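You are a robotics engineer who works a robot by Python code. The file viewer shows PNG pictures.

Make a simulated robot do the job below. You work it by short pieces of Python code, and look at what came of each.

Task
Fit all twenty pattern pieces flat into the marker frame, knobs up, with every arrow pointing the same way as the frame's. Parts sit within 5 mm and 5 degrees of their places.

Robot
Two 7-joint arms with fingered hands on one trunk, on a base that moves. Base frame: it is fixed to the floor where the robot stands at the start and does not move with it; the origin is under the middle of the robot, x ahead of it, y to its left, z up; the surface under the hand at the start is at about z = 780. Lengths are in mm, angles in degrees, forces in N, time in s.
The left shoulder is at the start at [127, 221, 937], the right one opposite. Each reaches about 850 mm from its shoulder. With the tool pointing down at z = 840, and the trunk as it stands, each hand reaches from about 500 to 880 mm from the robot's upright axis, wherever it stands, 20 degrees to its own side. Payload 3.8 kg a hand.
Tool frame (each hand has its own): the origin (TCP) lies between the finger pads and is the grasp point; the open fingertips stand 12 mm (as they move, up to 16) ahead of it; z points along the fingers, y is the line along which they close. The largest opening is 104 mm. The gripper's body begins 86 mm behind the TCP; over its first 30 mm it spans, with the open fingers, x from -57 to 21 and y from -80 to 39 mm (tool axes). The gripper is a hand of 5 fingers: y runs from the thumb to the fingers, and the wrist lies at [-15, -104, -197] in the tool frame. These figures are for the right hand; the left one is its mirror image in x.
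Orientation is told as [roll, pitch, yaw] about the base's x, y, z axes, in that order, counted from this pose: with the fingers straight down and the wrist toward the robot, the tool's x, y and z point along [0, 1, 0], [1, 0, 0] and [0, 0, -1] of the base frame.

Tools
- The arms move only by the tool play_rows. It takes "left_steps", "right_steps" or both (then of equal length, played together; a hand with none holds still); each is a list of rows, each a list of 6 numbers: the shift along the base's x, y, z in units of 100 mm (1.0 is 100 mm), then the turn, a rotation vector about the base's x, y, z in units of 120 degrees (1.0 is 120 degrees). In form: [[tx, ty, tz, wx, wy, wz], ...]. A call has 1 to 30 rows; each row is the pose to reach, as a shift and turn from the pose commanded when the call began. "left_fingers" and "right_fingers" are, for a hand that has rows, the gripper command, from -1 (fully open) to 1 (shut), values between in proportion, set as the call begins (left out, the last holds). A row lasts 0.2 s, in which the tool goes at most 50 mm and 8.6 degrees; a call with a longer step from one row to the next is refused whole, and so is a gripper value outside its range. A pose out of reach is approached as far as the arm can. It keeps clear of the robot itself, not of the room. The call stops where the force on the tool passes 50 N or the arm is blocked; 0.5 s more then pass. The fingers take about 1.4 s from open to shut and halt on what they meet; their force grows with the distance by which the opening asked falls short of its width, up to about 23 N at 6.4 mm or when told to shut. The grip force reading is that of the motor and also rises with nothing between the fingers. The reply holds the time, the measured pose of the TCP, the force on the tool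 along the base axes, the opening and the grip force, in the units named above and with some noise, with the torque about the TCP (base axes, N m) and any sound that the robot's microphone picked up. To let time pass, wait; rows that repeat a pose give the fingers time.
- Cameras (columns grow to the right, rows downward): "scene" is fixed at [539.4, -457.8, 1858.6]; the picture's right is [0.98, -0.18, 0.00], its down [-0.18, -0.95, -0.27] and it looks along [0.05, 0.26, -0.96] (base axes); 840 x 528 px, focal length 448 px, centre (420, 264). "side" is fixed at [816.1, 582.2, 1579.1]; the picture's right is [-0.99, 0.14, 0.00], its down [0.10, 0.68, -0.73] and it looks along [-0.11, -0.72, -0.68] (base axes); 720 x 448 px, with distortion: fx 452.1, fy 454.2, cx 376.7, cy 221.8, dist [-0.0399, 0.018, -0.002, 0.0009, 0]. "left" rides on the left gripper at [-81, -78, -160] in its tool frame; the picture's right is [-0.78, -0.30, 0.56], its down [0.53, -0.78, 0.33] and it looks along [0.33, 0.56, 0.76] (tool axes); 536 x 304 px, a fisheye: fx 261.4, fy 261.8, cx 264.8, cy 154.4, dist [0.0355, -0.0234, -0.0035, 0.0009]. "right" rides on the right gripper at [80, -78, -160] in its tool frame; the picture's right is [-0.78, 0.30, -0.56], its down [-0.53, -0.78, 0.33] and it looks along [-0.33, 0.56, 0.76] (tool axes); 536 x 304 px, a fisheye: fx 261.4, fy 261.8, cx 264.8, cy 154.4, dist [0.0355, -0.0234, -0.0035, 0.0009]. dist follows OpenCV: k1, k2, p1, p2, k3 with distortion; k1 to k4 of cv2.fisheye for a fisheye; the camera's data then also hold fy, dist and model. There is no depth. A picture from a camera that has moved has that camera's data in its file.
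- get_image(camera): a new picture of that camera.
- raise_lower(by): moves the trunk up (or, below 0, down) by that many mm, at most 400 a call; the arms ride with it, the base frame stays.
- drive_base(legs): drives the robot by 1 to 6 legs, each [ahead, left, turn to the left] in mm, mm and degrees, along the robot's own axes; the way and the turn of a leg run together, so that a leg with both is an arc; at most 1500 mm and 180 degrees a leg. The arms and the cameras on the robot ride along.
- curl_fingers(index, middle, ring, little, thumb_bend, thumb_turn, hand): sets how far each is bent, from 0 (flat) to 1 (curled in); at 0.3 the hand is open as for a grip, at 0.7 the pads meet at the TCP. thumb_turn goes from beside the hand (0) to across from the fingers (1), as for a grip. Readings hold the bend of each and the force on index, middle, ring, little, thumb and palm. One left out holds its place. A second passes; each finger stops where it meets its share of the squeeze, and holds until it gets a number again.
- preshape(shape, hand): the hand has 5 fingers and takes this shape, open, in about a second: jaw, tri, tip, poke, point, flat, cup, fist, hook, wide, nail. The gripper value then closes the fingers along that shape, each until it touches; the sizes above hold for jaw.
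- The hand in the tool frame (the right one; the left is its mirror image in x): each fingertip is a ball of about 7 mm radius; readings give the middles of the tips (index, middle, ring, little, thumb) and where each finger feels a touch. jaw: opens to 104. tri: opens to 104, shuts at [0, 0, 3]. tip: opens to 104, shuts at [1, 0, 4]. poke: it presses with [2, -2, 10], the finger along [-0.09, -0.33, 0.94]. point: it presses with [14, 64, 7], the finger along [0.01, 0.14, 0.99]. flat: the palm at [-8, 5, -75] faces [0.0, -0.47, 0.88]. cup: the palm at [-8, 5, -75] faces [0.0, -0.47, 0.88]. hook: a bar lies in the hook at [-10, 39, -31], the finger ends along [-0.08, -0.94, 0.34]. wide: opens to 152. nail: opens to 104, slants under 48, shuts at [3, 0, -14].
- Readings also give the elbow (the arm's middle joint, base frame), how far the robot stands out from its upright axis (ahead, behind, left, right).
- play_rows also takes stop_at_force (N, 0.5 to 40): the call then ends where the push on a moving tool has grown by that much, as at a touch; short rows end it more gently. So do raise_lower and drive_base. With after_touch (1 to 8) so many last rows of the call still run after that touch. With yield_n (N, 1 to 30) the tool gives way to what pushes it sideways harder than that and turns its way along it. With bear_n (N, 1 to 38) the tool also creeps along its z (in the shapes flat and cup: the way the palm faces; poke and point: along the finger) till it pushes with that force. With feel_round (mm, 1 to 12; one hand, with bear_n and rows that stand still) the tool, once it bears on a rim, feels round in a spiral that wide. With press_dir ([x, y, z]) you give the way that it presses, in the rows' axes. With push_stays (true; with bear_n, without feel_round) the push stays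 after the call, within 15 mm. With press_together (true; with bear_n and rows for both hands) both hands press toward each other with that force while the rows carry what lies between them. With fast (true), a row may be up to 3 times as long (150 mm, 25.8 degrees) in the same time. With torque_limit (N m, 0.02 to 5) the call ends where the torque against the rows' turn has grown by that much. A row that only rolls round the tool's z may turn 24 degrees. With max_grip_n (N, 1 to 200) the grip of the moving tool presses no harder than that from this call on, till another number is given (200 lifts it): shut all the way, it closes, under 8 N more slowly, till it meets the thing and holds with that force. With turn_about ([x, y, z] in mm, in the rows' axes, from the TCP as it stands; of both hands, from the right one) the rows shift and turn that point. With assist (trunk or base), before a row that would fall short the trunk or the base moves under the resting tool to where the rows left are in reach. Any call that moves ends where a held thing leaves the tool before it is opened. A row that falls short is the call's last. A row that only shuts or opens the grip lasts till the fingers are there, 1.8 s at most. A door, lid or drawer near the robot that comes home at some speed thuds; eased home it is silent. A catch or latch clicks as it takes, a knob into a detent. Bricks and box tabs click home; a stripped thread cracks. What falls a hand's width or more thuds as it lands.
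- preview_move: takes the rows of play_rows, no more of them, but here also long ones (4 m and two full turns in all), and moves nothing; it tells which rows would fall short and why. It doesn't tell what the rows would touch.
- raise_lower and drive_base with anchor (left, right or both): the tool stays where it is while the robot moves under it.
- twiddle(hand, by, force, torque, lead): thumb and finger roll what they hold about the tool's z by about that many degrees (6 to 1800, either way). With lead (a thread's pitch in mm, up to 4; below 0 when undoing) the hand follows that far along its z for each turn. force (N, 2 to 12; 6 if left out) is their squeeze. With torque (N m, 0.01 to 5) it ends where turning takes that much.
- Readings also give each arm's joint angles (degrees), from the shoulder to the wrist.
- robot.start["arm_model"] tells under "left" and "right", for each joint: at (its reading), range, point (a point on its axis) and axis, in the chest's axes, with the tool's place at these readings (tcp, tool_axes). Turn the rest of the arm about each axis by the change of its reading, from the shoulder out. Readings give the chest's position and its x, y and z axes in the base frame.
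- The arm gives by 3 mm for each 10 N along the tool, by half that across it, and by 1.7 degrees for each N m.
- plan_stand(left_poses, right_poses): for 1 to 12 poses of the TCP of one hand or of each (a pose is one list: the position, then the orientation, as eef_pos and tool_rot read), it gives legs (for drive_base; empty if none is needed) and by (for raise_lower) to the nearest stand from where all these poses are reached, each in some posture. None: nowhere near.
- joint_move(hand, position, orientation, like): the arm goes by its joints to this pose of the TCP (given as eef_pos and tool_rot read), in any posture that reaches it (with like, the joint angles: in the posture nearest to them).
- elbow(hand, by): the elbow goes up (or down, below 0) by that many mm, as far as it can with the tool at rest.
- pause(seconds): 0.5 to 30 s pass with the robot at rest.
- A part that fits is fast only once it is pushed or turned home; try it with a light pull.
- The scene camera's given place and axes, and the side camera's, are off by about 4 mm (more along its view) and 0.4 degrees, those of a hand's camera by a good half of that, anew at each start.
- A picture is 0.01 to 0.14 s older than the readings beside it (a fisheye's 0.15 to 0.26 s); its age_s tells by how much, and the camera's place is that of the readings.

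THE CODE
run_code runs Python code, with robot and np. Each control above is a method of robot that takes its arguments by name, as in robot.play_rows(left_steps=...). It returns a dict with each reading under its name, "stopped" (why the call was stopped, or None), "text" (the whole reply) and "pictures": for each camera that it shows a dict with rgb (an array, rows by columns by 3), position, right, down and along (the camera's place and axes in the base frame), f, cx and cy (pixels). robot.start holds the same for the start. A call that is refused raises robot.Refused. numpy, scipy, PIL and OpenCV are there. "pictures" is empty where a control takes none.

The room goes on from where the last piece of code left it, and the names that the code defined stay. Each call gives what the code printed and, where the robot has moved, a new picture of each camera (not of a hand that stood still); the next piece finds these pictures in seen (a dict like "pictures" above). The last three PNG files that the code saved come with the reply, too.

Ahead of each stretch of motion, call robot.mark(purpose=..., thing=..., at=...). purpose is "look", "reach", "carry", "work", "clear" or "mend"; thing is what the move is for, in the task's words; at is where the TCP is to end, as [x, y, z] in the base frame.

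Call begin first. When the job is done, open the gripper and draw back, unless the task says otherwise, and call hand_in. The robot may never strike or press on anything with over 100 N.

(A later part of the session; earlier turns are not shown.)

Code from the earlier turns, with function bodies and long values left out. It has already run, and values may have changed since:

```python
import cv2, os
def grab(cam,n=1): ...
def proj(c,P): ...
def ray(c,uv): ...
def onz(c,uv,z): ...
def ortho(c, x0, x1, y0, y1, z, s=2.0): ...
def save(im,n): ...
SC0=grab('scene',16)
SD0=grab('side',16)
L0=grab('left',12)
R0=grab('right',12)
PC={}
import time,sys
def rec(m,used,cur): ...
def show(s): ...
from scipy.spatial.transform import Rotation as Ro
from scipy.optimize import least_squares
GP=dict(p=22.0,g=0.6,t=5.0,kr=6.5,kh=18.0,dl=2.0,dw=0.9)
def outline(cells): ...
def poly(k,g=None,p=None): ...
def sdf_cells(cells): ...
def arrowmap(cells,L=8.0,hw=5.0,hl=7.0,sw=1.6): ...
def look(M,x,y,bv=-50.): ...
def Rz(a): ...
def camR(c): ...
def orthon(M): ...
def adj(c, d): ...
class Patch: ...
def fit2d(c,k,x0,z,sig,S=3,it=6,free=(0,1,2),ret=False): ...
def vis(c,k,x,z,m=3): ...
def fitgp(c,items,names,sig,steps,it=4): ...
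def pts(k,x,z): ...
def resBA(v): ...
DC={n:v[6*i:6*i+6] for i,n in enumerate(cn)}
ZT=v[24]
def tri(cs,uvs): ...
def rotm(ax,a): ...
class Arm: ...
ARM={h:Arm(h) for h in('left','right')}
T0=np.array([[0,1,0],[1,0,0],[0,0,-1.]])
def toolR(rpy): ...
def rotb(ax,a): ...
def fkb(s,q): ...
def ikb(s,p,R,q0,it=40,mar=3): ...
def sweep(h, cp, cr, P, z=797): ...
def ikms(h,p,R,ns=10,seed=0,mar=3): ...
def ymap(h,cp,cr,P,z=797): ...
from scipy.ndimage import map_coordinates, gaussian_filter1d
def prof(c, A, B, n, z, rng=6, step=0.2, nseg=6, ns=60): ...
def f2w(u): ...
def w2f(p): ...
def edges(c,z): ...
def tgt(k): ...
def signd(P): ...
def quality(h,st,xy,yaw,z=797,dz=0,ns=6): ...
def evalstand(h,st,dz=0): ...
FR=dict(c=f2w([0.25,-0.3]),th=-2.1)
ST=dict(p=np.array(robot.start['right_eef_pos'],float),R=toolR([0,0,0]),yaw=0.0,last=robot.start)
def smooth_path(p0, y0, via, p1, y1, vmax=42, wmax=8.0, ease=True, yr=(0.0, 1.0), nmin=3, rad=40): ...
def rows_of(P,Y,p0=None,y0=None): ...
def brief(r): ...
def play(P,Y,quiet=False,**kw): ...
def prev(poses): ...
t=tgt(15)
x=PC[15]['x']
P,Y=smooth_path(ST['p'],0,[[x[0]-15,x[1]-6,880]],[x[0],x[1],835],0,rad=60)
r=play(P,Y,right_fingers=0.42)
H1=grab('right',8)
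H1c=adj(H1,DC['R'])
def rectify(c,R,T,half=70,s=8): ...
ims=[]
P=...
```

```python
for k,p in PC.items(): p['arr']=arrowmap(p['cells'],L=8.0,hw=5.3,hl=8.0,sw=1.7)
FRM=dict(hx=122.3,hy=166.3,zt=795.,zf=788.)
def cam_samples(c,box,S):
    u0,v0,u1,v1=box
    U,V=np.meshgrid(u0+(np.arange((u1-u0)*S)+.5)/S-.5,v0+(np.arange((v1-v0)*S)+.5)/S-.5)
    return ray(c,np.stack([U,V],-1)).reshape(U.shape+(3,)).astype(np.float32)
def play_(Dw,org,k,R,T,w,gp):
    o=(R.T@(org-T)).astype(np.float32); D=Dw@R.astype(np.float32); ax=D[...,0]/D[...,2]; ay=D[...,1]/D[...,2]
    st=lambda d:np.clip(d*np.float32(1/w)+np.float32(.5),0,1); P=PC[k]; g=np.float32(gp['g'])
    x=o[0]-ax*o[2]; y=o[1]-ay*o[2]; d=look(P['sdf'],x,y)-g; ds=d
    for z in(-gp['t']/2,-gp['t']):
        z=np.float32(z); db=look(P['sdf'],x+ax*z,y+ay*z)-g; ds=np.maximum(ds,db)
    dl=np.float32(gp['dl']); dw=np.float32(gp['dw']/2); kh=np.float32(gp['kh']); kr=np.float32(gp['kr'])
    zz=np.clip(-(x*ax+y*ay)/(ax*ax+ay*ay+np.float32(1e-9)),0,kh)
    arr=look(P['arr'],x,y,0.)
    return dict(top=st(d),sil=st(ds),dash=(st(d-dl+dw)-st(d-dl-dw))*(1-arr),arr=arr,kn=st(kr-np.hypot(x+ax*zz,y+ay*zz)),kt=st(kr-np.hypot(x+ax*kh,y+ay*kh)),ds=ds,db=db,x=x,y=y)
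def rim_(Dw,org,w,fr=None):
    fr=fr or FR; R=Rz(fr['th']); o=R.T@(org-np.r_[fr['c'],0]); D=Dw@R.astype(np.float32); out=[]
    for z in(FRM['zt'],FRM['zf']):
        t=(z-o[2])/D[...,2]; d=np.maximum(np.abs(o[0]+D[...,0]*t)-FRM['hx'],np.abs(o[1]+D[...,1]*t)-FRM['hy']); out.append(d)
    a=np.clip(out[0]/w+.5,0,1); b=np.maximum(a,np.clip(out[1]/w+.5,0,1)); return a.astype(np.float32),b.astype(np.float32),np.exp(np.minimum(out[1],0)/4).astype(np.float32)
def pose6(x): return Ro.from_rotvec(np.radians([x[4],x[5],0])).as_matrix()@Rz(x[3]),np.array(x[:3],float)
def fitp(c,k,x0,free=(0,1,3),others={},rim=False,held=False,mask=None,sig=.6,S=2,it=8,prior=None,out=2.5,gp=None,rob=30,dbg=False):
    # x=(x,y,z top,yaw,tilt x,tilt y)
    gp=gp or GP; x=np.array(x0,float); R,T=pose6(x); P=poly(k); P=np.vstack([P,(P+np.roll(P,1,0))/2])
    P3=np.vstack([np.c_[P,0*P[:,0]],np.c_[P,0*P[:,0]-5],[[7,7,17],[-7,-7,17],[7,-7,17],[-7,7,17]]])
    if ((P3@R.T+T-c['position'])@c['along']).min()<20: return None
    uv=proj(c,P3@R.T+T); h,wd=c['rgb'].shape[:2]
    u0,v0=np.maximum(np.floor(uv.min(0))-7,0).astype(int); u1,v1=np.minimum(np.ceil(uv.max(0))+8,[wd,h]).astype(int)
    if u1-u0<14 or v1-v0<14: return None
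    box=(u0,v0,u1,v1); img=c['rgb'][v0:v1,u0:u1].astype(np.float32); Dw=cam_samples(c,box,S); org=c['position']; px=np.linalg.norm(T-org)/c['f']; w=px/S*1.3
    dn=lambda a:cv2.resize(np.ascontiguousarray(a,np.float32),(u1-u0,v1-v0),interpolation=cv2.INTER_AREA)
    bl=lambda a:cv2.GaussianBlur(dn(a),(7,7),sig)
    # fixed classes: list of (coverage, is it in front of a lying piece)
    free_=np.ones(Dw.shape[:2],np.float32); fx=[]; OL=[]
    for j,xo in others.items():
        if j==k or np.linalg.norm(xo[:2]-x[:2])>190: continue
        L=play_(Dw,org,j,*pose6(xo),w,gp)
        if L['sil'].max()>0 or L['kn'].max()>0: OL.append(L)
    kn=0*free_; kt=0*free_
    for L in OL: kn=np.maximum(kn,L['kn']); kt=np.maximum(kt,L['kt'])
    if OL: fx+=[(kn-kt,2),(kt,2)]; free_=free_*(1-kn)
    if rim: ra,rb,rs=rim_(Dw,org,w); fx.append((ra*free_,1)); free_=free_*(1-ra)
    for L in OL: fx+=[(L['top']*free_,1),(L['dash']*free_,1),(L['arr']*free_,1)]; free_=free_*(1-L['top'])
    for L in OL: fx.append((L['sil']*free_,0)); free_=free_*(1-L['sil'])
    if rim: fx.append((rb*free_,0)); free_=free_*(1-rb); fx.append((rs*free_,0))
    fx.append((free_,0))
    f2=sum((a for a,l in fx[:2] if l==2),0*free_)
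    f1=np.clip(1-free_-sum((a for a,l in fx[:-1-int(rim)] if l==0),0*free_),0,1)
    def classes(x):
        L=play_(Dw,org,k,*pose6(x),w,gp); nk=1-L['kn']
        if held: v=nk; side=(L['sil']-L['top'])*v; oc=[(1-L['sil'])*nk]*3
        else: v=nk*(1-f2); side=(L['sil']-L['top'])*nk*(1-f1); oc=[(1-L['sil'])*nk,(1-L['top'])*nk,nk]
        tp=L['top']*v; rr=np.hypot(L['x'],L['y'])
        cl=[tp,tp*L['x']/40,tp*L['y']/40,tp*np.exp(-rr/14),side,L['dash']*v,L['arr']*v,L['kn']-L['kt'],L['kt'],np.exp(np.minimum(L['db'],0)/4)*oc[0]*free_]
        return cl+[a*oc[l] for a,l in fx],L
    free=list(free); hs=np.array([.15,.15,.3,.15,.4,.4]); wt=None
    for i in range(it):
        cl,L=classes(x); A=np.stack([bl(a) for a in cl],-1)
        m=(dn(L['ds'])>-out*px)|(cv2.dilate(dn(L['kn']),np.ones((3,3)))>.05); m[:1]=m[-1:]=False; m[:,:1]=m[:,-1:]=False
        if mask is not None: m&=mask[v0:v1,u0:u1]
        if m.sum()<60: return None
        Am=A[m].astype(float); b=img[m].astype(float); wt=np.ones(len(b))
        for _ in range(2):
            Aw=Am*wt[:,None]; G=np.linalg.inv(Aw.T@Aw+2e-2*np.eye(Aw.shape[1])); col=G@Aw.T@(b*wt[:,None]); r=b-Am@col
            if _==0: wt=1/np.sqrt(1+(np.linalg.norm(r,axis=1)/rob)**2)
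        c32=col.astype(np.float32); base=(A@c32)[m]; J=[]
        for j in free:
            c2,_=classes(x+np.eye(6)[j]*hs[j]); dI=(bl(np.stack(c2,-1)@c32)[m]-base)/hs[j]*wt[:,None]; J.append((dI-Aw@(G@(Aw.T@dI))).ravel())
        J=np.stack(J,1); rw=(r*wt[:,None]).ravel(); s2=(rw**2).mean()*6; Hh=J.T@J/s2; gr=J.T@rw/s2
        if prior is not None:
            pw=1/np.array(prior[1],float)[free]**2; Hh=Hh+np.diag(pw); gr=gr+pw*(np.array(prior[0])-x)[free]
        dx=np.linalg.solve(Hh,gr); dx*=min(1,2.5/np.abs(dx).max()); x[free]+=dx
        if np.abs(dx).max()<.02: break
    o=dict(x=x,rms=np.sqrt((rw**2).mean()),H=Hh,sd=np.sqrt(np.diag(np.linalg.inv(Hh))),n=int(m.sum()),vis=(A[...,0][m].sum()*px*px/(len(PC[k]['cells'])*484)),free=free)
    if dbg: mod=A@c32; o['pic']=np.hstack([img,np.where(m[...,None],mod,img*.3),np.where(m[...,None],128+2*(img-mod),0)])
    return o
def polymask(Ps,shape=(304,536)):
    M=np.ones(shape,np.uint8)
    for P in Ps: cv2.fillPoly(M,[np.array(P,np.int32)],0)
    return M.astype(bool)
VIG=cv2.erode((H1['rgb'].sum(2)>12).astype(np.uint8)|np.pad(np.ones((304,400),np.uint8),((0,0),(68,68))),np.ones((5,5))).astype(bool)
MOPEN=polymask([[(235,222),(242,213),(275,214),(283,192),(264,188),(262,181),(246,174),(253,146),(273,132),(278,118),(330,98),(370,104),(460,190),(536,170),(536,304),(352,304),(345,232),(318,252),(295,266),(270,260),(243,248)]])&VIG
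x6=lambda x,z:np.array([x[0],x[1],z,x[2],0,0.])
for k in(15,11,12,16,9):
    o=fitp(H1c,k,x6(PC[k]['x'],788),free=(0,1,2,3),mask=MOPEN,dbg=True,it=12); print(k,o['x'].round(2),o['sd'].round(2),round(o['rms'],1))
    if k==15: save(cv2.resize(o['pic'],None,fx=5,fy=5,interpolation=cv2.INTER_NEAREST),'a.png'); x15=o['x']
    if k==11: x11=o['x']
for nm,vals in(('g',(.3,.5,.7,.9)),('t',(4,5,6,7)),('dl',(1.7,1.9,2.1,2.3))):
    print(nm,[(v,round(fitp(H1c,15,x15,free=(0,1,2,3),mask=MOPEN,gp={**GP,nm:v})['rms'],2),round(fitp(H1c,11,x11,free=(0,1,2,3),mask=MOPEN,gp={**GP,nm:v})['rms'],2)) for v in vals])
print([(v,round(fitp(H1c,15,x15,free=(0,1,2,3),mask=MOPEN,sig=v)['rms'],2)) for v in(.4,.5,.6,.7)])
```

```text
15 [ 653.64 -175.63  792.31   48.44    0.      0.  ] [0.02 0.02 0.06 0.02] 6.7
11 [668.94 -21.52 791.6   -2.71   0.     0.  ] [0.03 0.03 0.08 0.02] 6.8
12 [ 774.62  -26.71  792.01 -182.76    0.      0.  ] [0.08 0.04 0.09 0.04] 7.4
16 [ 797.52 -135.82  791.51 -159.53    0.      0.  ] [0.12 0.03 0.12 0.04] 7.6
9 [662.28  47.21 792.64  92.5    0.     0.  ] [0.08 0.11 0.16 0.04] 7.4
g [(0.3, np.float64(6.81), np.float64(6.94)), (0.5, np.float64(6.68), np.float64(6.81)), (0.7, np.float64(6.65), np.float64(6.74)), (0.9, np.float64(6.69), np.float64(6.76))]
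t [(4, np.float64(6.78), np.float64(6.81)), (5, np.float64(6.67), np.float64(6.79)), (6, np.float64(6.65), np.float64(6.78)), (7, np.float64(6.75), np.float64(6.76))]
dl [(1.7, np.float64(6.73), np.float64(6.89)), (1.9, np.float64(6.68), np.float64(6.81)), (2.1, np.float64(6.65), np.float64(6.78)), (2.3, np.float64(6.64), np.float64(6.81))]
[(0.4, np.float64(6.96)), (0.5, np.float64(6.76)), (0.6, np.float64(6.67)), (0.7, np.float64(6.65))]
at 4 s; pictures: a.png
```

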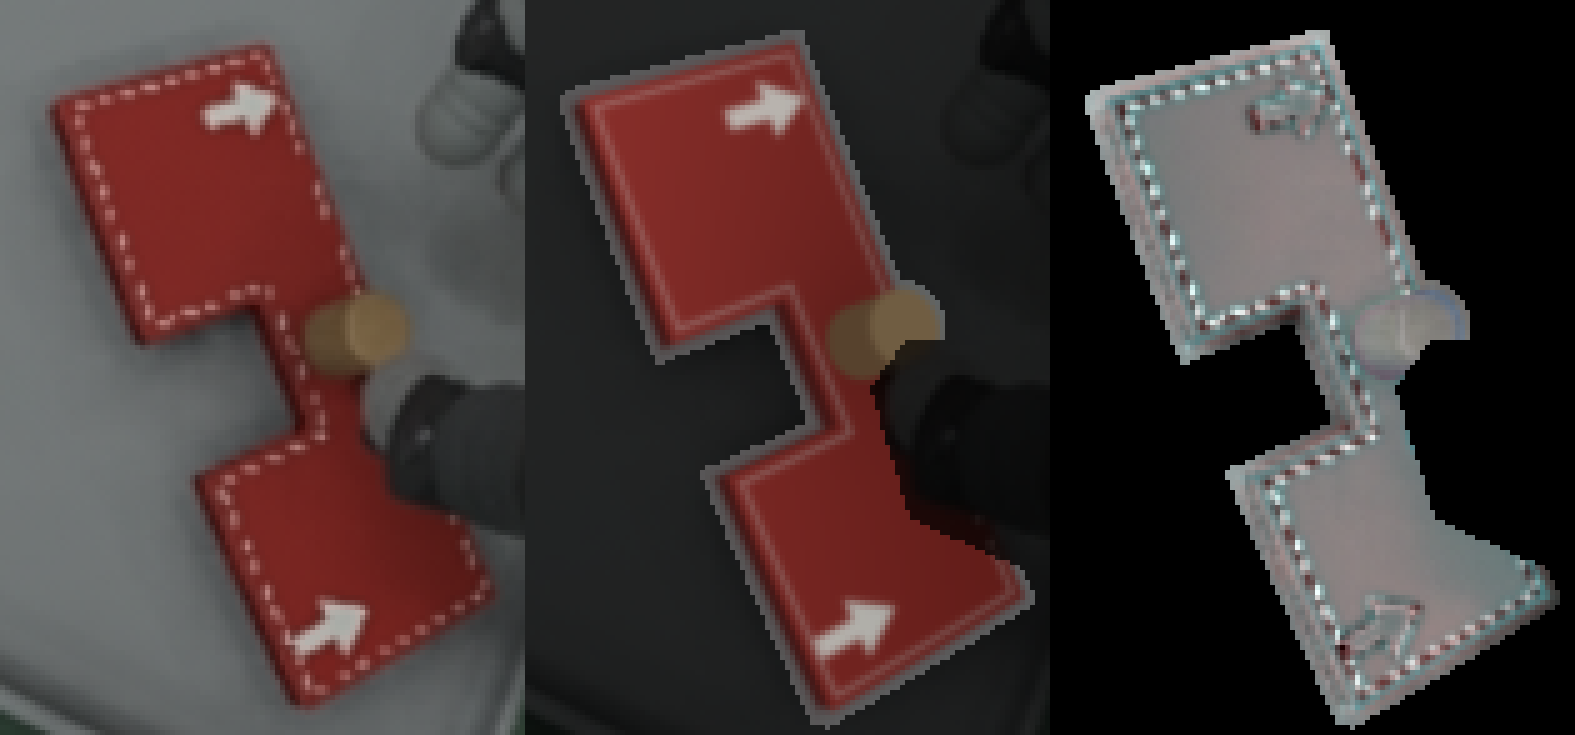

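```python
def refine_gp(items,names,steps,gp,rounds=2):
    gp=dict(gp)
    for rd in range(rounds):
        for n,h in zip(names,steps):
            e=[]
            for d in(-h,0,h):
                tot=0
                for it_ in items:
                    c,k,x,m,sg=it_; o=fitp(c,k,x,free=(0,1,2,3),mask=m,sig=sg,gp={**gp,n:gp[n]+d},it=3,out=3.5); tot+=o['rms']**2
                e.append(tot)
            den=e[0]-2*e[1]+e[2]; dd=h*(e[0]-e[2])/(2*den) if den>0 else h*np.sign(e[0]-e[2]); gp[n]+=float(np.clip(dd,-1.5*h,1.5*h))
        print({n:round(gp[n],2) for n in names})
    return gp
t0=time.time()
g2=refine_gp([(H1c,15,x15,MOPEN,.62),(H1c,11,x11,MOPEN,.62)],['g','dl','t','kr','kh'],[.25,.25,.7,.25,.8],{**GP,'dw':0.7,'g':.65,'dl':2.1},3)
print(time.time()-t0)
GP.update(g2)
VIEWS={'SC':(SC0,'SC',None,.3,3),'SD':(SD0,'SD',None,.6,3),'L':(L0,'L',None,.65,2),'R':(R0,'R',None,.62,2),'H1':(H1,'R',MOPEN,.62,2)}
OBS=[]
def observe(vn,c,cam,mask,sig,S,ks,zs):
    cc=adj(c,DC[cam])
    for k in ks:
        if not vis(cc,k,PC[k]['x'],zs,-6): continue
        o=fitp(cc,k,x6(PC[k]['x'],zs),free=(0,1,2,3),mask=mask,sig=sig,S=S,it=10)
        if o is None: continue
        P=poly(k); R,T=pose6(o['x']); OBS.append((vn,cam,k,proj(cc,np.c_[P,0*P[:,0]]@R.T+T),o['x']))
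for vn,(c,cam,m,sg,S) in VIEWS.items():
    observe(vn,c,cam,m,sg,S,list(PC),790); print(vn,[(o[2],round(float(o[4][2]),1)) for o in OBS if o[0]==vn])
print(time.time()-t0)
```

```text
{'g': 0.64, 'dl': 2.07, 't': 6.05, 'kr': 6.43, 'kh': 15.43}
{'g': 0.7, 'dl': 2.03, 't': 6.48, 'kr': 6.38, 'kh': 15.44}
{'g': 0.74, 'dl': 2.0, 't': 6.52, 'kr': 6.38, 'kh': 15.43}
31.59010148048401
SC [(1, 797.1), (2, 800.8), (3, 797.7), (4, 792.9), (5, 795.1), (6, 793.3), (7, 791.3), (8, 789.6), (9, 798.4), (10, 794.6), (11, 796.0), (12, 793.2), (13, 793.7), (14, 794.7), (15, 793.6), (16, 793.5), (17, 798.2), (18, 796.6), (19, 796.4), (20, 792.2)]
SD [(1, 795.8), (2, 795.5), (3, 791.4), (4, 792.5), (5, 793.9), (6, 791.5), (7, 784.7), (8, 792.2), (9, 796.9), (10, 790.2), (11, 791.9), (12, 792.6), (13, 793.4), (14, 792.0), (15, 790.8), (16, 792.6), (17, 793.9), (18, 792.3), (19, 790.4), (20, 791.1)]
L [(1, 788.8), (2, 790.2), (3, 787.3), (4, 789.4), (5, 789.7), (6, 788.4), (7, 792.1), (9, 791.2), (10, 791.3), (11, 791.4), (12, 789.7), (15, 790.4)]
R [(9, 791.5), (11, 789.7), (12, 790.4), (15, 789.5), (16, 788.7), (17, 788.0), (19, 787.4), (20, 787.3)]
H1 [(11, 792.4), (12, 792.6), (15, 792.5), (16, 792.1), (17, 792.2), (19, 793.8), (20, 792.2)]
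56.33043551445007
at 4 s; pictures: none, as the robot has not moved
```

```python
def BA(OBS,VIEWS,pitch=None,vs=(.4,.06),show=True):
    vns=[v for v in VIEWS if VIEWS[v][1] in('L','R')]; cn=['SC','SD','L','R']; nv=len(vns)
    def un(v):
        cs={}
        for vn,(c,cam,*_) in VIEWS.items():
            d=v[6*cn.index(cam):6*cn.index(cam)+6].copy()
            if vn in vns: i=vns.index(vn); d=d+v[86+6*i:92+6*i]
            cs[vn]=adj(c,d)
        return cs
    PP={k:poly(k) for k in PC}
    def res(v):
        cs=un(v); z=v[24]; s=(v[25] if pitch is None else pitch)/22; X=v[26:86].reshape(-1,3); r=[]
        for vn,cam,k,uv,_ in OBS:
            x=X[k-1]; Q=np.c_[PP[k]*s,0*PP[k][:,0]]@Rz(x[2]).T+[x[0],x[1],z]; e=proj(cs[vn],Q)-uv; mu=e.mean(0)
            r.append(mu/.12); r.append(((e-mu)/.12/np.sqrt(len(uv))).ravel())
        for i,n in enumerate(cn): r.append(v[6*i:6*i+6]/(np.array([2.5,2.5,5,.3,.3,.3])*(1 if n in('SC','SD') else .55)))
        r.append((v[86:].reshape(-1,6)/np.repeat(vs,3)).ravel()); r.append([(z-788)/6,(v[25]-22)/.5])
        return np.concatenate(r)
    v0=np.r_[np.concatenate([DC[n] for n in cn]),789,22,np.concatenate([PC[k]['x'] for k in PC]),np.zeros(6*nv)]
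    o=least_squares(res,v0); v=o.x; sd=np.sqrt(np.diag(np.linalg.inv(o.jac.T@o.jac)))
    if show: print('cost',round(o.cost,1),len(o.fun),'z,p',v[24:26].round(2),sd[24:29].round(2)); print(v[:24].reshape(4,6).round(2)); print(v[86:].reshape(-1,6).round(2)); print(v[26+42:26+45].round(2))
    return v
v=BA(OBS,VIEWS); v2=BA(OBS,VIEWS,22.0)
```

```text
cost 20.8 1218 z,p [791.71  21.94] [1.49 0.05 1.2  1.14 0.24]
[[ 1.   -1.36  1.15 -0.16  0.38  0.21]
 [-0.41  0.45  1.37 -0.15 -0.1  -0.09]
 [ 0.29 -0.39 -2.46 -0.05  0.16  0.16]
 [-0.6   0.31  0.29  0.07  0.17 -0.01]]
[[ 0.02 -0.03 -0.05 -0.01  0.02  0.02]
 [ 0.36 -0.17 -0.07  0.03  0.05  0.04]
 [-0.41  0.2   0.07 -0.02 -0.03 -0.04]]
[ 653.44 -173.73   48.41]
cost 21.5 1218 z,p [790.86  22.  ] [1.3  0.5  1.13 1.07 0.24]
[[ 1.11 -1.11 -0.58 -0.17  0.4   0.2 ]
 [-0.87  0.58 -0.36 -0.16 -0.12 -0.1 ]
 [ 0.22 -0.2  -2.46 -0.06  0.15  0.15]
 [-0.55  0.45  0.67  0.08  0.17 -0.02]]
[[ 0.02 -0.02 -0.05 -0.01  0.02  0.02]
 [ 0.4  -0.04 -0.21  0.03  0.06  0.04]
 [-0.44  0.07  0.22 -0.02 -0.04 -0.04]]
[ 653.94 -174.07   48.42]
at 4 s; pictures: none, as the robot has not moved
```

```python
def takeBA(v):
    global ZT
    for i,n in enumerate(['SC','SD','L','R']): DC[n]=v[6*i:6*i+6].copy()
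    ZT=v[24]
    for k in PC: PC[k]['x']=v[26:86].reshape(-1,3)[k-1].copy()
takeBA(v2); GP.update(t=6.2,g=0.7)
KOFF=np.array([0.3,1.8])  # knob in the tool frame
def tcp_for(xy,yaw,off=None):
    off=KOFF if off is None else off
    return np.asarray(xy[:2])-(Rz(yaw)@T0)[:2,:2]@off
ZG=806.
x=PC[15]['x']; g=np.r_[tcp_for(x,0)-[0.4,0],ZG]
P,Y=smooth_path(ST['p'],0,[],g,0,vmax=12)
r=play(P,Y)
if not r['stopped']:
    r=play([ST['p']],[0],right_fingers=1.0,max_grip_n=12); print(r['text'][r['text'].find('right_eef'):])
H2=grab('right',4)
save(cv2.resize(H2['rgb'][90:304,150:400],None,fx=5,fy=5,interpolation=cv2.INTER_CUBIC)*1.5,'a.png')
```

```text
t 4.5 stop None pos [652.0, -174.7, 804.4] rot [0.0, 0.0, -0.1] F [-0.7, 0.6, -0.3] w 31.9 ff [0.0, 0.1, 0.0, 0.0, 0.0, 0.0] 
   q [-24.5, 136.3, 49.9, 104.6, 82.7, -53.3, 62.2] el [309.4, -407.2, 1074.1] chest [89.6, 0.3, 953.7] cmd [ 651.7 -174.4  806. ] 0.0
t 6.2 stop None pos [651.9, -174.7, 804.4] rot [0.0, 0.0, -0.1] F [0.2, -0.5, 0.2] w 6.4 ff [1.7, 3.8, 0.0, 0.0, 5.5, 0.0] 
   q [-24.5, 136.3, 49.9, 104.6, 82.7, -53.3, 62.2] el [309.4, -407.2, 1074.1] chest [89.6, 0.3, 953.7] cmd [ 651.7 -174.4  806. ] 0.0
right_eef_pos: [651.9, -174.7, 804.4]
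right_tool_rot: [0.0, 0.0, -0.1]
right_contact_force: [0.2, -0.5, 0.2]
right_mean force: [0.23, -0.03, -0.09]
right_ft_torque: [0.02, -0.03, -0.02]
right_gripper_width: 6.4
right_gripper_force: 9.2
right_shape: tri
right_bend: [0.7, 0.69, 0.96, 0.98, 0.66, 1.0]
right_finger forces: [1.7, 3.8, 0.0, 0.0, 5.5, 0.0]
right_fingertips: [[9.1, 6.3, 4.1], [-9.2, 8.9, 3.6], [-24.8, -7.2, -56.8], [-36.0, -7.2, -63.9], [1.4, -12.1, 1.8]]
right_touch: [[3.9, 2.8, 4.3], [-6.3, 5.5, 4.0], -, -, [-1.2, -6.1, 2.8]]
right_joint angles: [-24.5, 136.3, 49.9, 104.6, 82.7, -53.3, 62.2]
right_elbow: [309.4, -407.2, 1074.1]
right joints allow a turn about the tool's z of: [50.0, -110.0]
trunk travel left (down, up): [-50.0, 406.0]
robot x, y, heading: [-0.1, 2.1, 0.2]
stands out: [702.0, 316.0, 522.0, 486.0]
chest position: [89.6, 0.3, 953.7]
chest axes: [[0.9107, 0.0, -0.413], [0.0, 1.0, 0.0], [0.413, 0.0, 0.9107]]
at 6 s; pictures: scene, right, side, a.png
```

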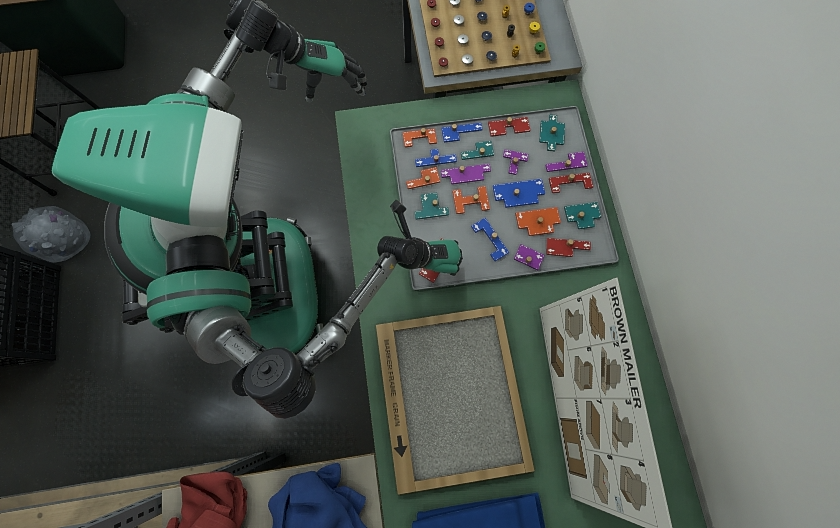

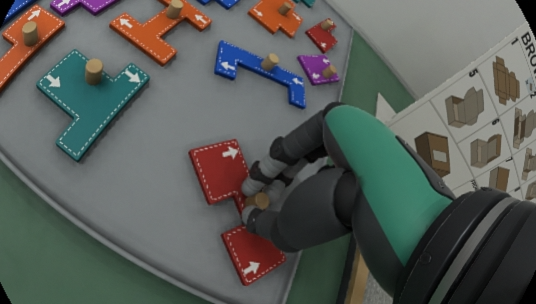

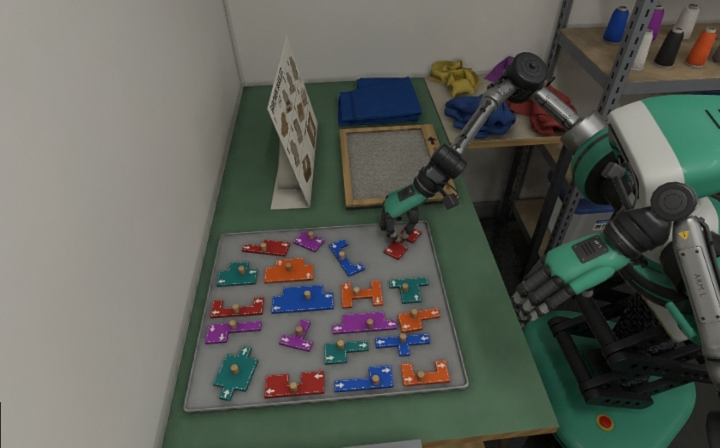

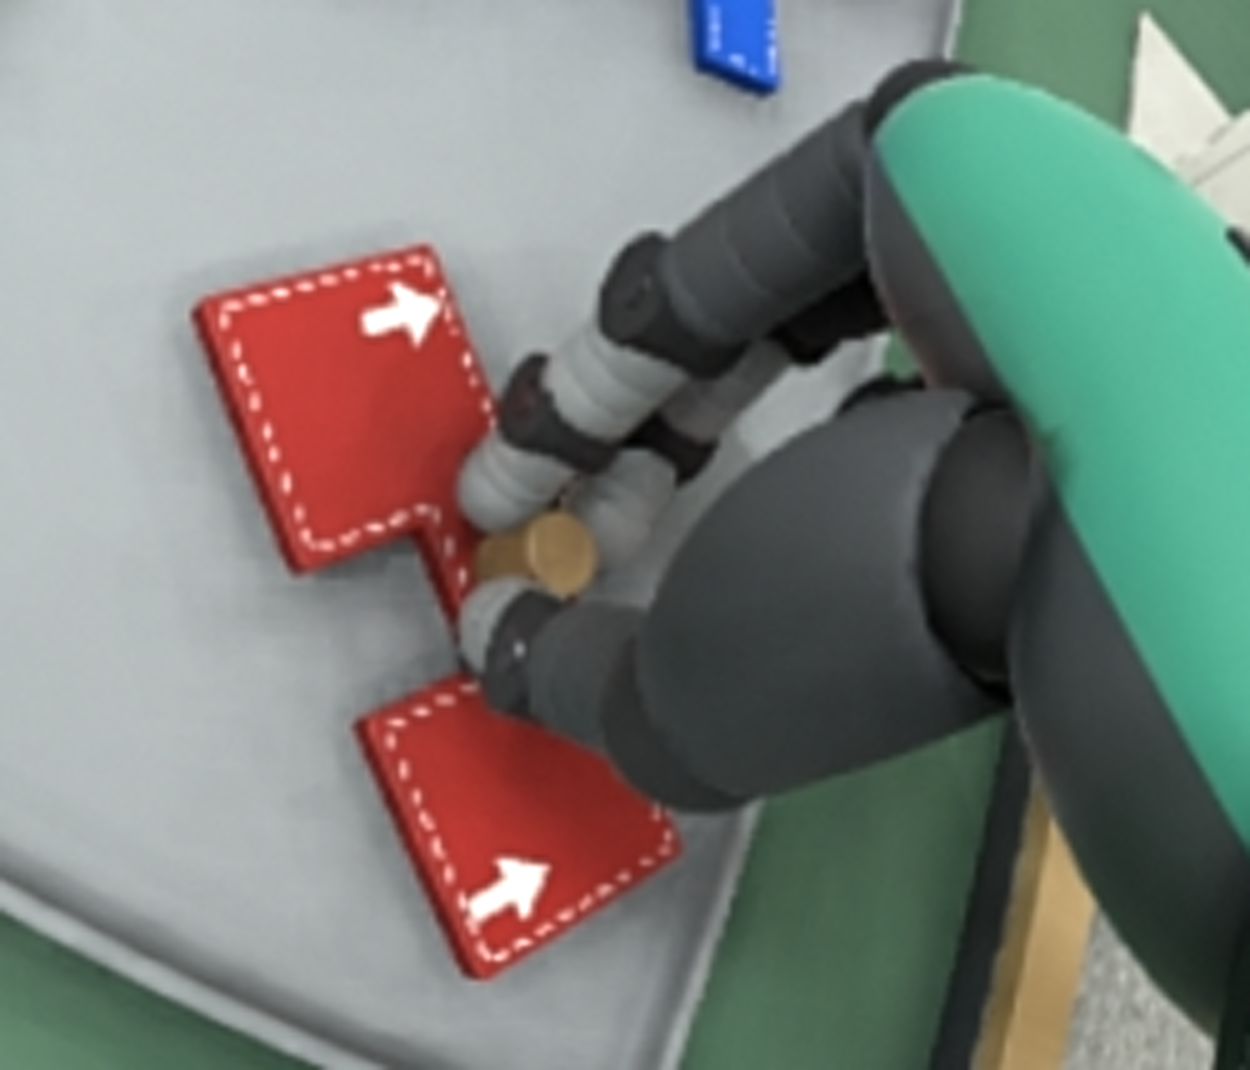

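```python
MSHUT=polymask([[(239,188),(247,173),(252,159),(258,158),(268,150),(269,139),(280,133),(322,106),(330,98),(370,104),(460,190),(536,170),(536,304),(352,304),(350,236),(305,253),(290,255),(275,250),(267,240),(247,234),(239,220),(241,207),(252,203),(252,198),(244,196)]])&VIG
def knob_from_touch(r):
    T=[t for t in r['right_touch'] if not isinstance(t,str) and t is not None and len(t)==3]
    T=np.array(T,float); o=least_squares(lambda c:np.linalg.norm(T[:,:2]-c,axis=1)-6.4,T[:,:2].mean(0)); return o.x,o.fun
print(ST['last']['right_touch'])
print(knob_from_touch(ST['last']))
def tool_pose(r): return toolR(r['right_tool_rot']),np.array(r['right_eef_pos'],float)
H2c=adj(H2,DC['R'])
for fr in((0,1,3),(0,1,2,3),(0,1,2,3,4,5)):
    o=fitp(H2c,15,x6(PC[15]['x'],ZT),free=fr,mask=MSHUT,dbg=True,it=12,held=True); print(o['x'].round(2),o['sd'].round(2),round(o['rms'],1))
    Rt,pt=tool_pose(ST['last']); R,T=pose6(o['x']); print('knob at grip height in tool',(Rt.T@(T+R@[0,0,10]-pt)).round(2))
for k in(11,16,12):
    o=fitp(H2c,k,x6(PC[k]['x'],ZT),free=(0,1,2,3),mask=MSHUT); print(k,(o['x']-x6(PC[k]['x'],ZT)).round(2))
H1c=adj(H1,DC['R'])
for k in(15,11,16,12):
    o=fitp(H1c,k,x6(PC[k]['x'],ZT),free=(0,1,2,3),mask=MOPEN); print(k,(o['x']-x6(PC[k]['x'],ZT)).round(2))
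print(Rt.T@(H2['position']-pt),(Rt.T@camR(H2)).round(4))
```

```text
[[3.9, 2.8, 4.3], [-6.3, 5.5, 4.0], None, None, [-1.2, -6.1, 2.8]]
(array([-2.13732247,  0.40698264]), array([0.09428939, 0.17774353, 0.17414607]))
[ 654.87 -175.24  790.86   48.47    0.      0.  ] [0.01 0.01 0.02] 7.1
knob at grip height in tool [-0.53  2.97  3.54]
[ 654.98 -175.36  790.55   48.49    0.      0.  ] [0.02 0.02 0.04 0.02] 7.0
knob at grip height in tool [-0.66  3.09  3.85]
[ 6.5499e+02 -1.7530e+02  7.9052e+02  4.8180e+01 -7.0000e-02  7.5000e-01] [0.02 0.02 0.05 0.04 0.09 0.08] 7.0
knob at grip height in tool [-0.59  3.22  3.88]
11 [ 1.73 -1.13 -0.78 -0.06  0.    0.  ]
16 [ 1.55 -1.25 -0.99 -0.16  0.    0.  ]
12 [ 1.59 -1.28 -0.94 -0.09  0.    0.  ]
15 [ 0.11 -0.23  0.58 -0.04  0.    0.  ]
11 [ 0.26 -0.28  0.57 -0.01  0.    0.  ]
16 [ 0.43 -0.36  0.32 -0.01  0.    0.  ]
12 [-0.07 -0.5   1.   -0.01  0.    0.  ]
[  79.66688444  -76.33916114 -159.7       ] [[-0.7755 -0.5362 -0.3333]
 [ 0.2985 -0.7766  0.5548]
 [-0.5563  0.3308  0.7622]]
at 6 s; pictures: none, as the robot has not moved
```

```python
def resect(c,ks,mask,poses=None,zs=None):
    # camera pose from known lying pieces
    obs=[]
    for k in ks:
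        x=x6(PC[k]['x'],ZT); o=fitp(c,k,x,free=(0,1,2,3),mask=mask)
        P=poly(k); P=np.c_[P,0*P[:,0]]; R,T=pose6(o['x']); R2,T2=pose6(x); obs.append((P@R2.T+T2,proj(c,P@R.T+T)))
    o=least_squares(lambda d:np.concatenate([(proj(adj(c,d),Q)-uv).ravel() for Q,uv in obs]),np.zeros(6)); return adj(c,o.x),np.sqrt((o.fun**2).mean())
for nm,c,tp,rot,ks,m in(('R0',R0,robot.start['right_eef_pos'],robot.start['right_tool_rot'],(9,11,12,15,16,19,20),None),('H1',H1,[656.0,-174.6,834.7],[0,0,-.1],(15,11,12,16,19),MOPEN),('H2',H2,[651.9,-174.7,804.4],[0,0,-.1],(15,11,16,19),MSHUT)):
    cr,e=resect(adj(c,DC['R']),ks,m); Rt=toolR(rot)
    print(nm,'reported off',(Rt.T@(c['position']-tp)).round(2),'resected off',(Rt.T@(cr['position']-tp)).round(2),'rot rep',np.degrees(Ro.from_matrix(Rt.T@orthon(camR(c))).as_rotvec()).round(2),'rot res',np.degrees(Ro.from_matrix(Rt.T@camR(cr)).as_rotvec()).round(2),round(e,2))
print(seen['right']['position'],seen['right']['age_s'],H2['position'],H2['age_s'],ST['last']['pictures'].keys())
for k,p in ST['last']['pictures'].items(): print(k,p['position'],p['age_s'])
r=ST['last']; x,R,_,_=ARM['right'].fk(r['right_joint angles']); cr=orthon(np.array(r['chest axes']).T); print(cr@x+r['chest position'])
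```

```text
R0 reported off [  80.46  -78.34 -158.4 ] resected off [  79.78  -78.2  -158.34] rot rep [-38.58  38.48 143.5 ] rot res [-38.77  38.64 143.41] 0.06
H1 reported off [  80.26  -78.34 -159.  ] resected off [  80.58  -78.53 -157.59] rot rep [-38.54  38.52 143.52] rot res [-38.74  38.59 143.4 ] 0.04
H2 reported off [  79.67  -76.34 -159.7 ] resected off [  81.35  -78.18 -158.89] rot rep [-38.53  38.36 143.55] rot res [-38.94  38.62 143.37] 0.21
[575.7 -94.9 964.1] 0.202 [575.7 -94.9 964.1] 0.202 dict_keys([])
[ 650.94824357 -174.36206978  804.51364558]
at 6 s; pictures: none, as the robot has not moved
```

```python
# nominal mount from the start reading
Rs,ps=tool_pose(robot.start)
MR=orthon(Rs.T@camR(R0)); MT=np.array([80.,-78.,-160.])
def handcam(c,r,d=None):
    Rt,pt=tool_pose(r); q=dict(c); q['position']=pt+Rt@MT; q['right'],q['down'],q['along']=(Rt@MR).T
    return q if d is None else adj(q,d)
rH1={'right_tool_rot':[0,0,-.1],'right_eef_pos':[656.0,-174.6,834.7]}; rH2=ST['last']
VW={'SC':dict(c=SC0,cam='SC'),'SD':dict(c=SD0,cam='SD'),'L':dict(c=L0,cam='L'),'R':dict(c=handcam(R0,robot.start),cam='R'),'H1':dict(c=handcam(H1,rH1),cam='R'),'H2':dict(c=handcam(H2,rH2),cam='R')}
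for v_ in VW.values(): v_['obs']=[]
for vn,cam,k,uv,_ in OBS: VW[vn]['obs'].append((k,uv))
def verts(k,x): P=poly(k); R,T=pose6(x); return np.c_[P,0*P[:,0]]@R.T+T
for k in(11,16,12,19):
    o=fitp(H2c,k,x6(PC[k]['x'],ZT),free=(0,1,2,3),mask=MSHUT); VW['H2']['obs'].append((k,proj(H2c,verts(k,o['x']))))
TOUCH=[]
def addtouch(c,r,x):
    kc,f=knob_from_touch(r); R,T=pose6(x); K=T+R@[0,0,10]; TOUCH.append((camR(c).T@(K-c['position']),kc))
o=fitp(H2c,15,x6(PC[15]['x'],ZT),free=(0,1,2,3),mask=MSHUT,held=True); addtouch(H2c,rH2,o['x'])
def BA2(vs=(.5,.06),show=True):
    cn=['SC','SD','L','R']; vns=[n for n in VW if VW[n]['cam'] in('L','R')]; PP={k:np.c_[poly(k),0*poly(k)[:,0]] for k in PC}
    mount=dict(position=MT,right=MR[:,0],down=MR[:,1],along=MR[:,2])
    def res(v):
        z=v[24]; X=v[26:86].reshape(-1,3); r=[]; Q={k:PP[k]@Rz(X[k-1,2]).T+[X[k-1,0],X[k-1,1],z] for k in PC}
        for vn,V in VW.items():
            i=cn.index(V['cam']); d=v[6*i:6*i+6].copy()
            if vn in vns: i=vns.index(vn); d=d+v[86+6*i:92+6*i]
            c=adj(V['c'],d)
            for k,uv in V['obs']:
                e=proj(c,Q[k])-uv; mu=e.mean(0); r.append(mu/.12); r.append(((e-mu)/.12/np.sqrt(len(uv))).ravel())
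        m=adj(mount,v[18:24])
        for Kc,kc in TOUCH: r.append(((camR(m)@Kc+m['position'])[:2]-kc)/.4)
        for i,n in enumerate(cn): r.append(v[6*i:6*i+6]/(np.array([2.5,2.5,5,.3,.3,.3])*(1 if n in('SC','SD') else .55)))
        r.append((v[86:].reshape(-1,6)/np.repeat(vs,3)).ravel()); r.append([(z-789)/6,(v[25]-22)/.5])
        return np.concatenate(r)
    v0=np.r_[np.concatenate([DC[n] for n in cn]),ZT,22,np.concatenate([PC[k]['x'] for k in PC]),np.zeros(6*len(vns))]
    o=least_squares(res,v0,max_nfev=6); v=o.x
    if show: print('cost',round(o.cost,1),'z',v[24].round(2)); print(v[:24].reshape(4,6).round(2)); print(dict(zip(vns,v[86:].reshape(-1,6).round(2).tolist()))); print('shift',(v[26:86]-v0[26:86]).reshape(-1,3).mean(0).round(2))
    return v
v=BA2(); takeBA(v)
def edgeobs(c,z,skip=()):
    R=Rz(FR['th'])[:2,:2]; out=[]
    for nm,A,B,n in(('-x',(-122,-155),(-122,155),(-1,0)),('+x',(122,-155),(122,155),(1,0)),('-y',(-111,-166),(111,-166),(0,-1)),('+y',(-111,166),(111,166),(0,1)),
                    ('o-x',(-162,-175),(-162,175),(-1,0)),('o+x',(142,-175),(142,175),(1,0)),('o-y',(-150,-186),(130,-186),(0,-1)),('o+y',(-150,186),(130,186),(0,1))):
        s,p=prof(c,f2w(A),f2w(B),R@np.array(n),z,step=.1); r=p[...,0]; g=gaussian_filter1d(r,7,axis=1,order=1)*(-1 if nm[0]=='o' else 1)
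        print(nm,s[g.argmax(1)].round(1),s[g.argmax(1)].mean().round(2))
SC1=adj(SC0,DC['SC']); SD1=adj(SD0,DC['SD']); R1=adj(VW['R']['c'],DC['R'])
for z in(797,799):
    print(z); edgeobs(SC1,z); print(); edgeobs(SD1,z)
```

```text
cost 31.3 z 791.13
[[ 1.    0.39 -2.17 -0.19  0.38  0.24]
 [-0.66 -0.63  0.54 -0.14 -0.1  -0.07]
 [ 1.04 -0.46 -3.63 -0.03  0.2   0.17]
 [ 0.29  2.03  0.54  0.03  0.16 -0.02]]
{'L': [0.14, -0.06, -0.12, -0.0, 0.03, 0.02], 'R': [0.29, 0.12, -0.05, 0.01, 0.04, 0.01], 'H1': [-0.67, 0.22, 0.65, -0.01, -0.03, -0.02], 'H2': [0.15, -0.44, -0.61, 0.03, -0.0, 0.01]}
shift [-0.64 -2.   -0.05]
797
-x [2.5 2.6 2.4 2.5 2.4 2.4] 2.47
+x [-2.8 -2.7 -2.7 -2.6 -2.6 -2.4] -2.63
-y [-0.4 -0.4 -0.7 -0.5 -0.2 -0.3] -0.42
+y [-0.   0.1 -0.1 -0.2 -0.1 -0.1] -0.07
o-x [1.8 1.8 1.8 1.8 1.6 1.5] 1.72
o+x [-3.7 -3.6 -3.6 -3.5 -3.4 -3.4] -3.53
o-y [-1.  -0.9 -0.8 -0.8 -0.7 -0.7] -0.82
o+y [-0.6 -0.8 -0.6 -0.8 -0.8 -0.7] -0.72

-x [3.4 3.4 3.4 3.4 3.1 3.3] 3.33
+x [-3.4 -3.2 -2.9 -2.3 -2.7 -3.2] -2.95
-y [3.2 2.9 2.  2.3 1.4 1.7] 2.25
+y [-2.1 -2.9 -2.2 -3.1 -3.8 -2.7] -2.8
o-x [2.3 2.5 2.3 2.5 2.3 2.1] 2.33
o+x [-3.8 -3.6 -3.2 -3.2 -3.4 -3.8] -3.5
o-y [2.3 2.  2.2 3.2 3.5 3.4] 2.77
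o+y [ 4.4  4.5 -3.1 -2.3 -2.2  4.4] 0.95
799
-x [2.4 2.5 2.3 2.5 2.3 2.3] 2.38
+x [-3.2 -3.1 -3.1 -3.  -2.9 -2.8] -3.02
-y [-0.8 -0.8 -1.  -0.8 -0.6 -0.7] -0.78
+y [-0.3 -0.2 -0.4 -0.5 -0.4 -0.4] -0.37
o-x [1.7 1.7 1.6 1.7 1.4 1.4] 1.58
o+x [-4.1 -4.  -4.  -3.9 -3.9 -3.8] -3.95
o-y [-1.4 -1.3 -1.2 -1.2 -1.1 -1.1] -1.22
o+y [-0.9 -1.1 -0.9 -1.1 -1.1 -1. ] -1.02

-x [2.7 2.7 2.7 2.6 2.4 2.6] 2.62
+x [-3.3 -3.1 -2.8 -2.2 -2.6 -3. ] -2.83
-y [-0.  -0.2 -1.2 -0.9 -1.7 -1.5] -0.92
+y [ 0.2 -0.6  0.2 -0.7 -1.5 -0.4] -0.47
o-x [1.6 1.7 1.5 1.6 1.5 1.3] 1.53
o+x [-3.8 -3.6 -3.2 -3.2 -3.4 -3.8] -3.5
o-y [-0.9 -1.2 -1.  -0.1  0.3  0.2] -0.45
o+y [-0.2 -1.3 -0.8 -0.   0.1  0.1] -0.35
at 6 s; pictures: none, as the robot has not moved
```

```python
FR=dict(c=f2w([-2.7,0.15]),th=-2.1); FRM.update(hx=121.7,hy=165.7,zt=799.,zf=791.)
def inhand(c,r,x):
    Rt,pt=tool_pose(r); R,T=pose6(x); return Rt.T@R,Rt.T@(T-pt)
def held_x(r,IH,ref=0):
    Rt,pt=tool_pose(r); R=Rt@IH[0]; T=Rt@IH[1]+pt
    n=R[:,2]; ax=np.cross([0,0,1.],n); tv=ax/max(np.linalg.norm(ax),1e-9)*np.arccos(np.clip(n[2],-1,1)); R2=Ro.from_rotvec(-tv).as_matrix()@R
    th=np.degrees(np.arctan2(R2[1,0],R2[0,0])); th=(th-ref+180)%360-180+ref
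    return np.r_[T,th,np.degrees(tv[:2])]
c=adj(VW['H2']['c'],DC['R']); o=fitp(c,15,x6(PC[15]['x'],ZT),free=(0,1,2,3),mask=MSHUT,held=True); print(o['x'].round(2))
IH=inhand(c,rH2,o['x']); print(IH[1])
t=tgt(15); y1=t[2]-o['x'][3]; dest=np.r_[tcp_for(t,y1,IH[1][:2]),826]
robot.mark(purpose='carry',thing='red pattern piece to the corner of the marker frame',at=[float(dest[0]),float(dest[1]),811.])
p0=ST['p']; P,Y=smooth_path(p0,0,[[p0[0],p0[1],865],[dest[0],dest[1],865]],dest,y1,yr=(35,-30),rad=30); print(len(P))
r=play(P,Y); print(r['right_touch'])
H3=grab('right',4); rH3=r; c=handcam(H3,r,DC['R']); print((toolR(r['right_tool_rot']).T@(H3['position']-r['right_eef_pos'])).round(2))
xp=held_x(r,IH); o=fitp(c,15,xp,free=(0,1,2,3,4,5),mask=MSHUT,held=True,rim=True,dbg=True,it=12); print(xp.round(2),o['x'].round(2),o['sd'].round(2),o['rms'],t)
save(cv2.resize(H3['rgb'][60:304,100:400],None,fx=5,fy=5,interpolation=cv2.INTER_CUBIC)*1.3,'a.png'); save(cv2.resize(o['pic'],None,fx=4,fy=4,interpolation=cv2.INTER_NEAREST),'b.png')
```

```text
[ 652.45 -176.59  791.     48.46    0.      0.  ]
[-1.88964193  0.55250099 13.39989442]
16
t 10.3 stop None pos [683.3, -646.7, 824.1] rot [-0.1, -0.2, -50.8] F [-0.3, -0.2, 0.0] w 5.2 ff [3.8, 8.6, 0.1, 0.1, 9.9, 0.0] 
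   q [-36.2, 127.0, 43.9, 41.1, 95.6, -58.4, 38.0] el [306.8, -442.3, 1010.6] chest [90.8, -0.3, 953.0] cmd [ 684.3 -645.7  826. ] -50.6
[[3.4, 4.2, 3.3], [-6.3, 6.2, 3.8], None, None, [0.4, -4.8, 1.9]]
[  81.37  -77.24 -161.41]
[ 6.8220e+02 -6.4837e+02  8.1071e+02 -2.2400e+00 -2.2000e-01 -5.0000e-02] [ 683.16 -649.17  811.38   -8.28    2.63    1.67] [0.02 0.04 0.06 0.05 0.12 0.09] 6.240167069352894 [ 683.15815213 -647.37559597   -2.1       ]
at 10 s; pictures: scene, right, side, a.png, b.png
```

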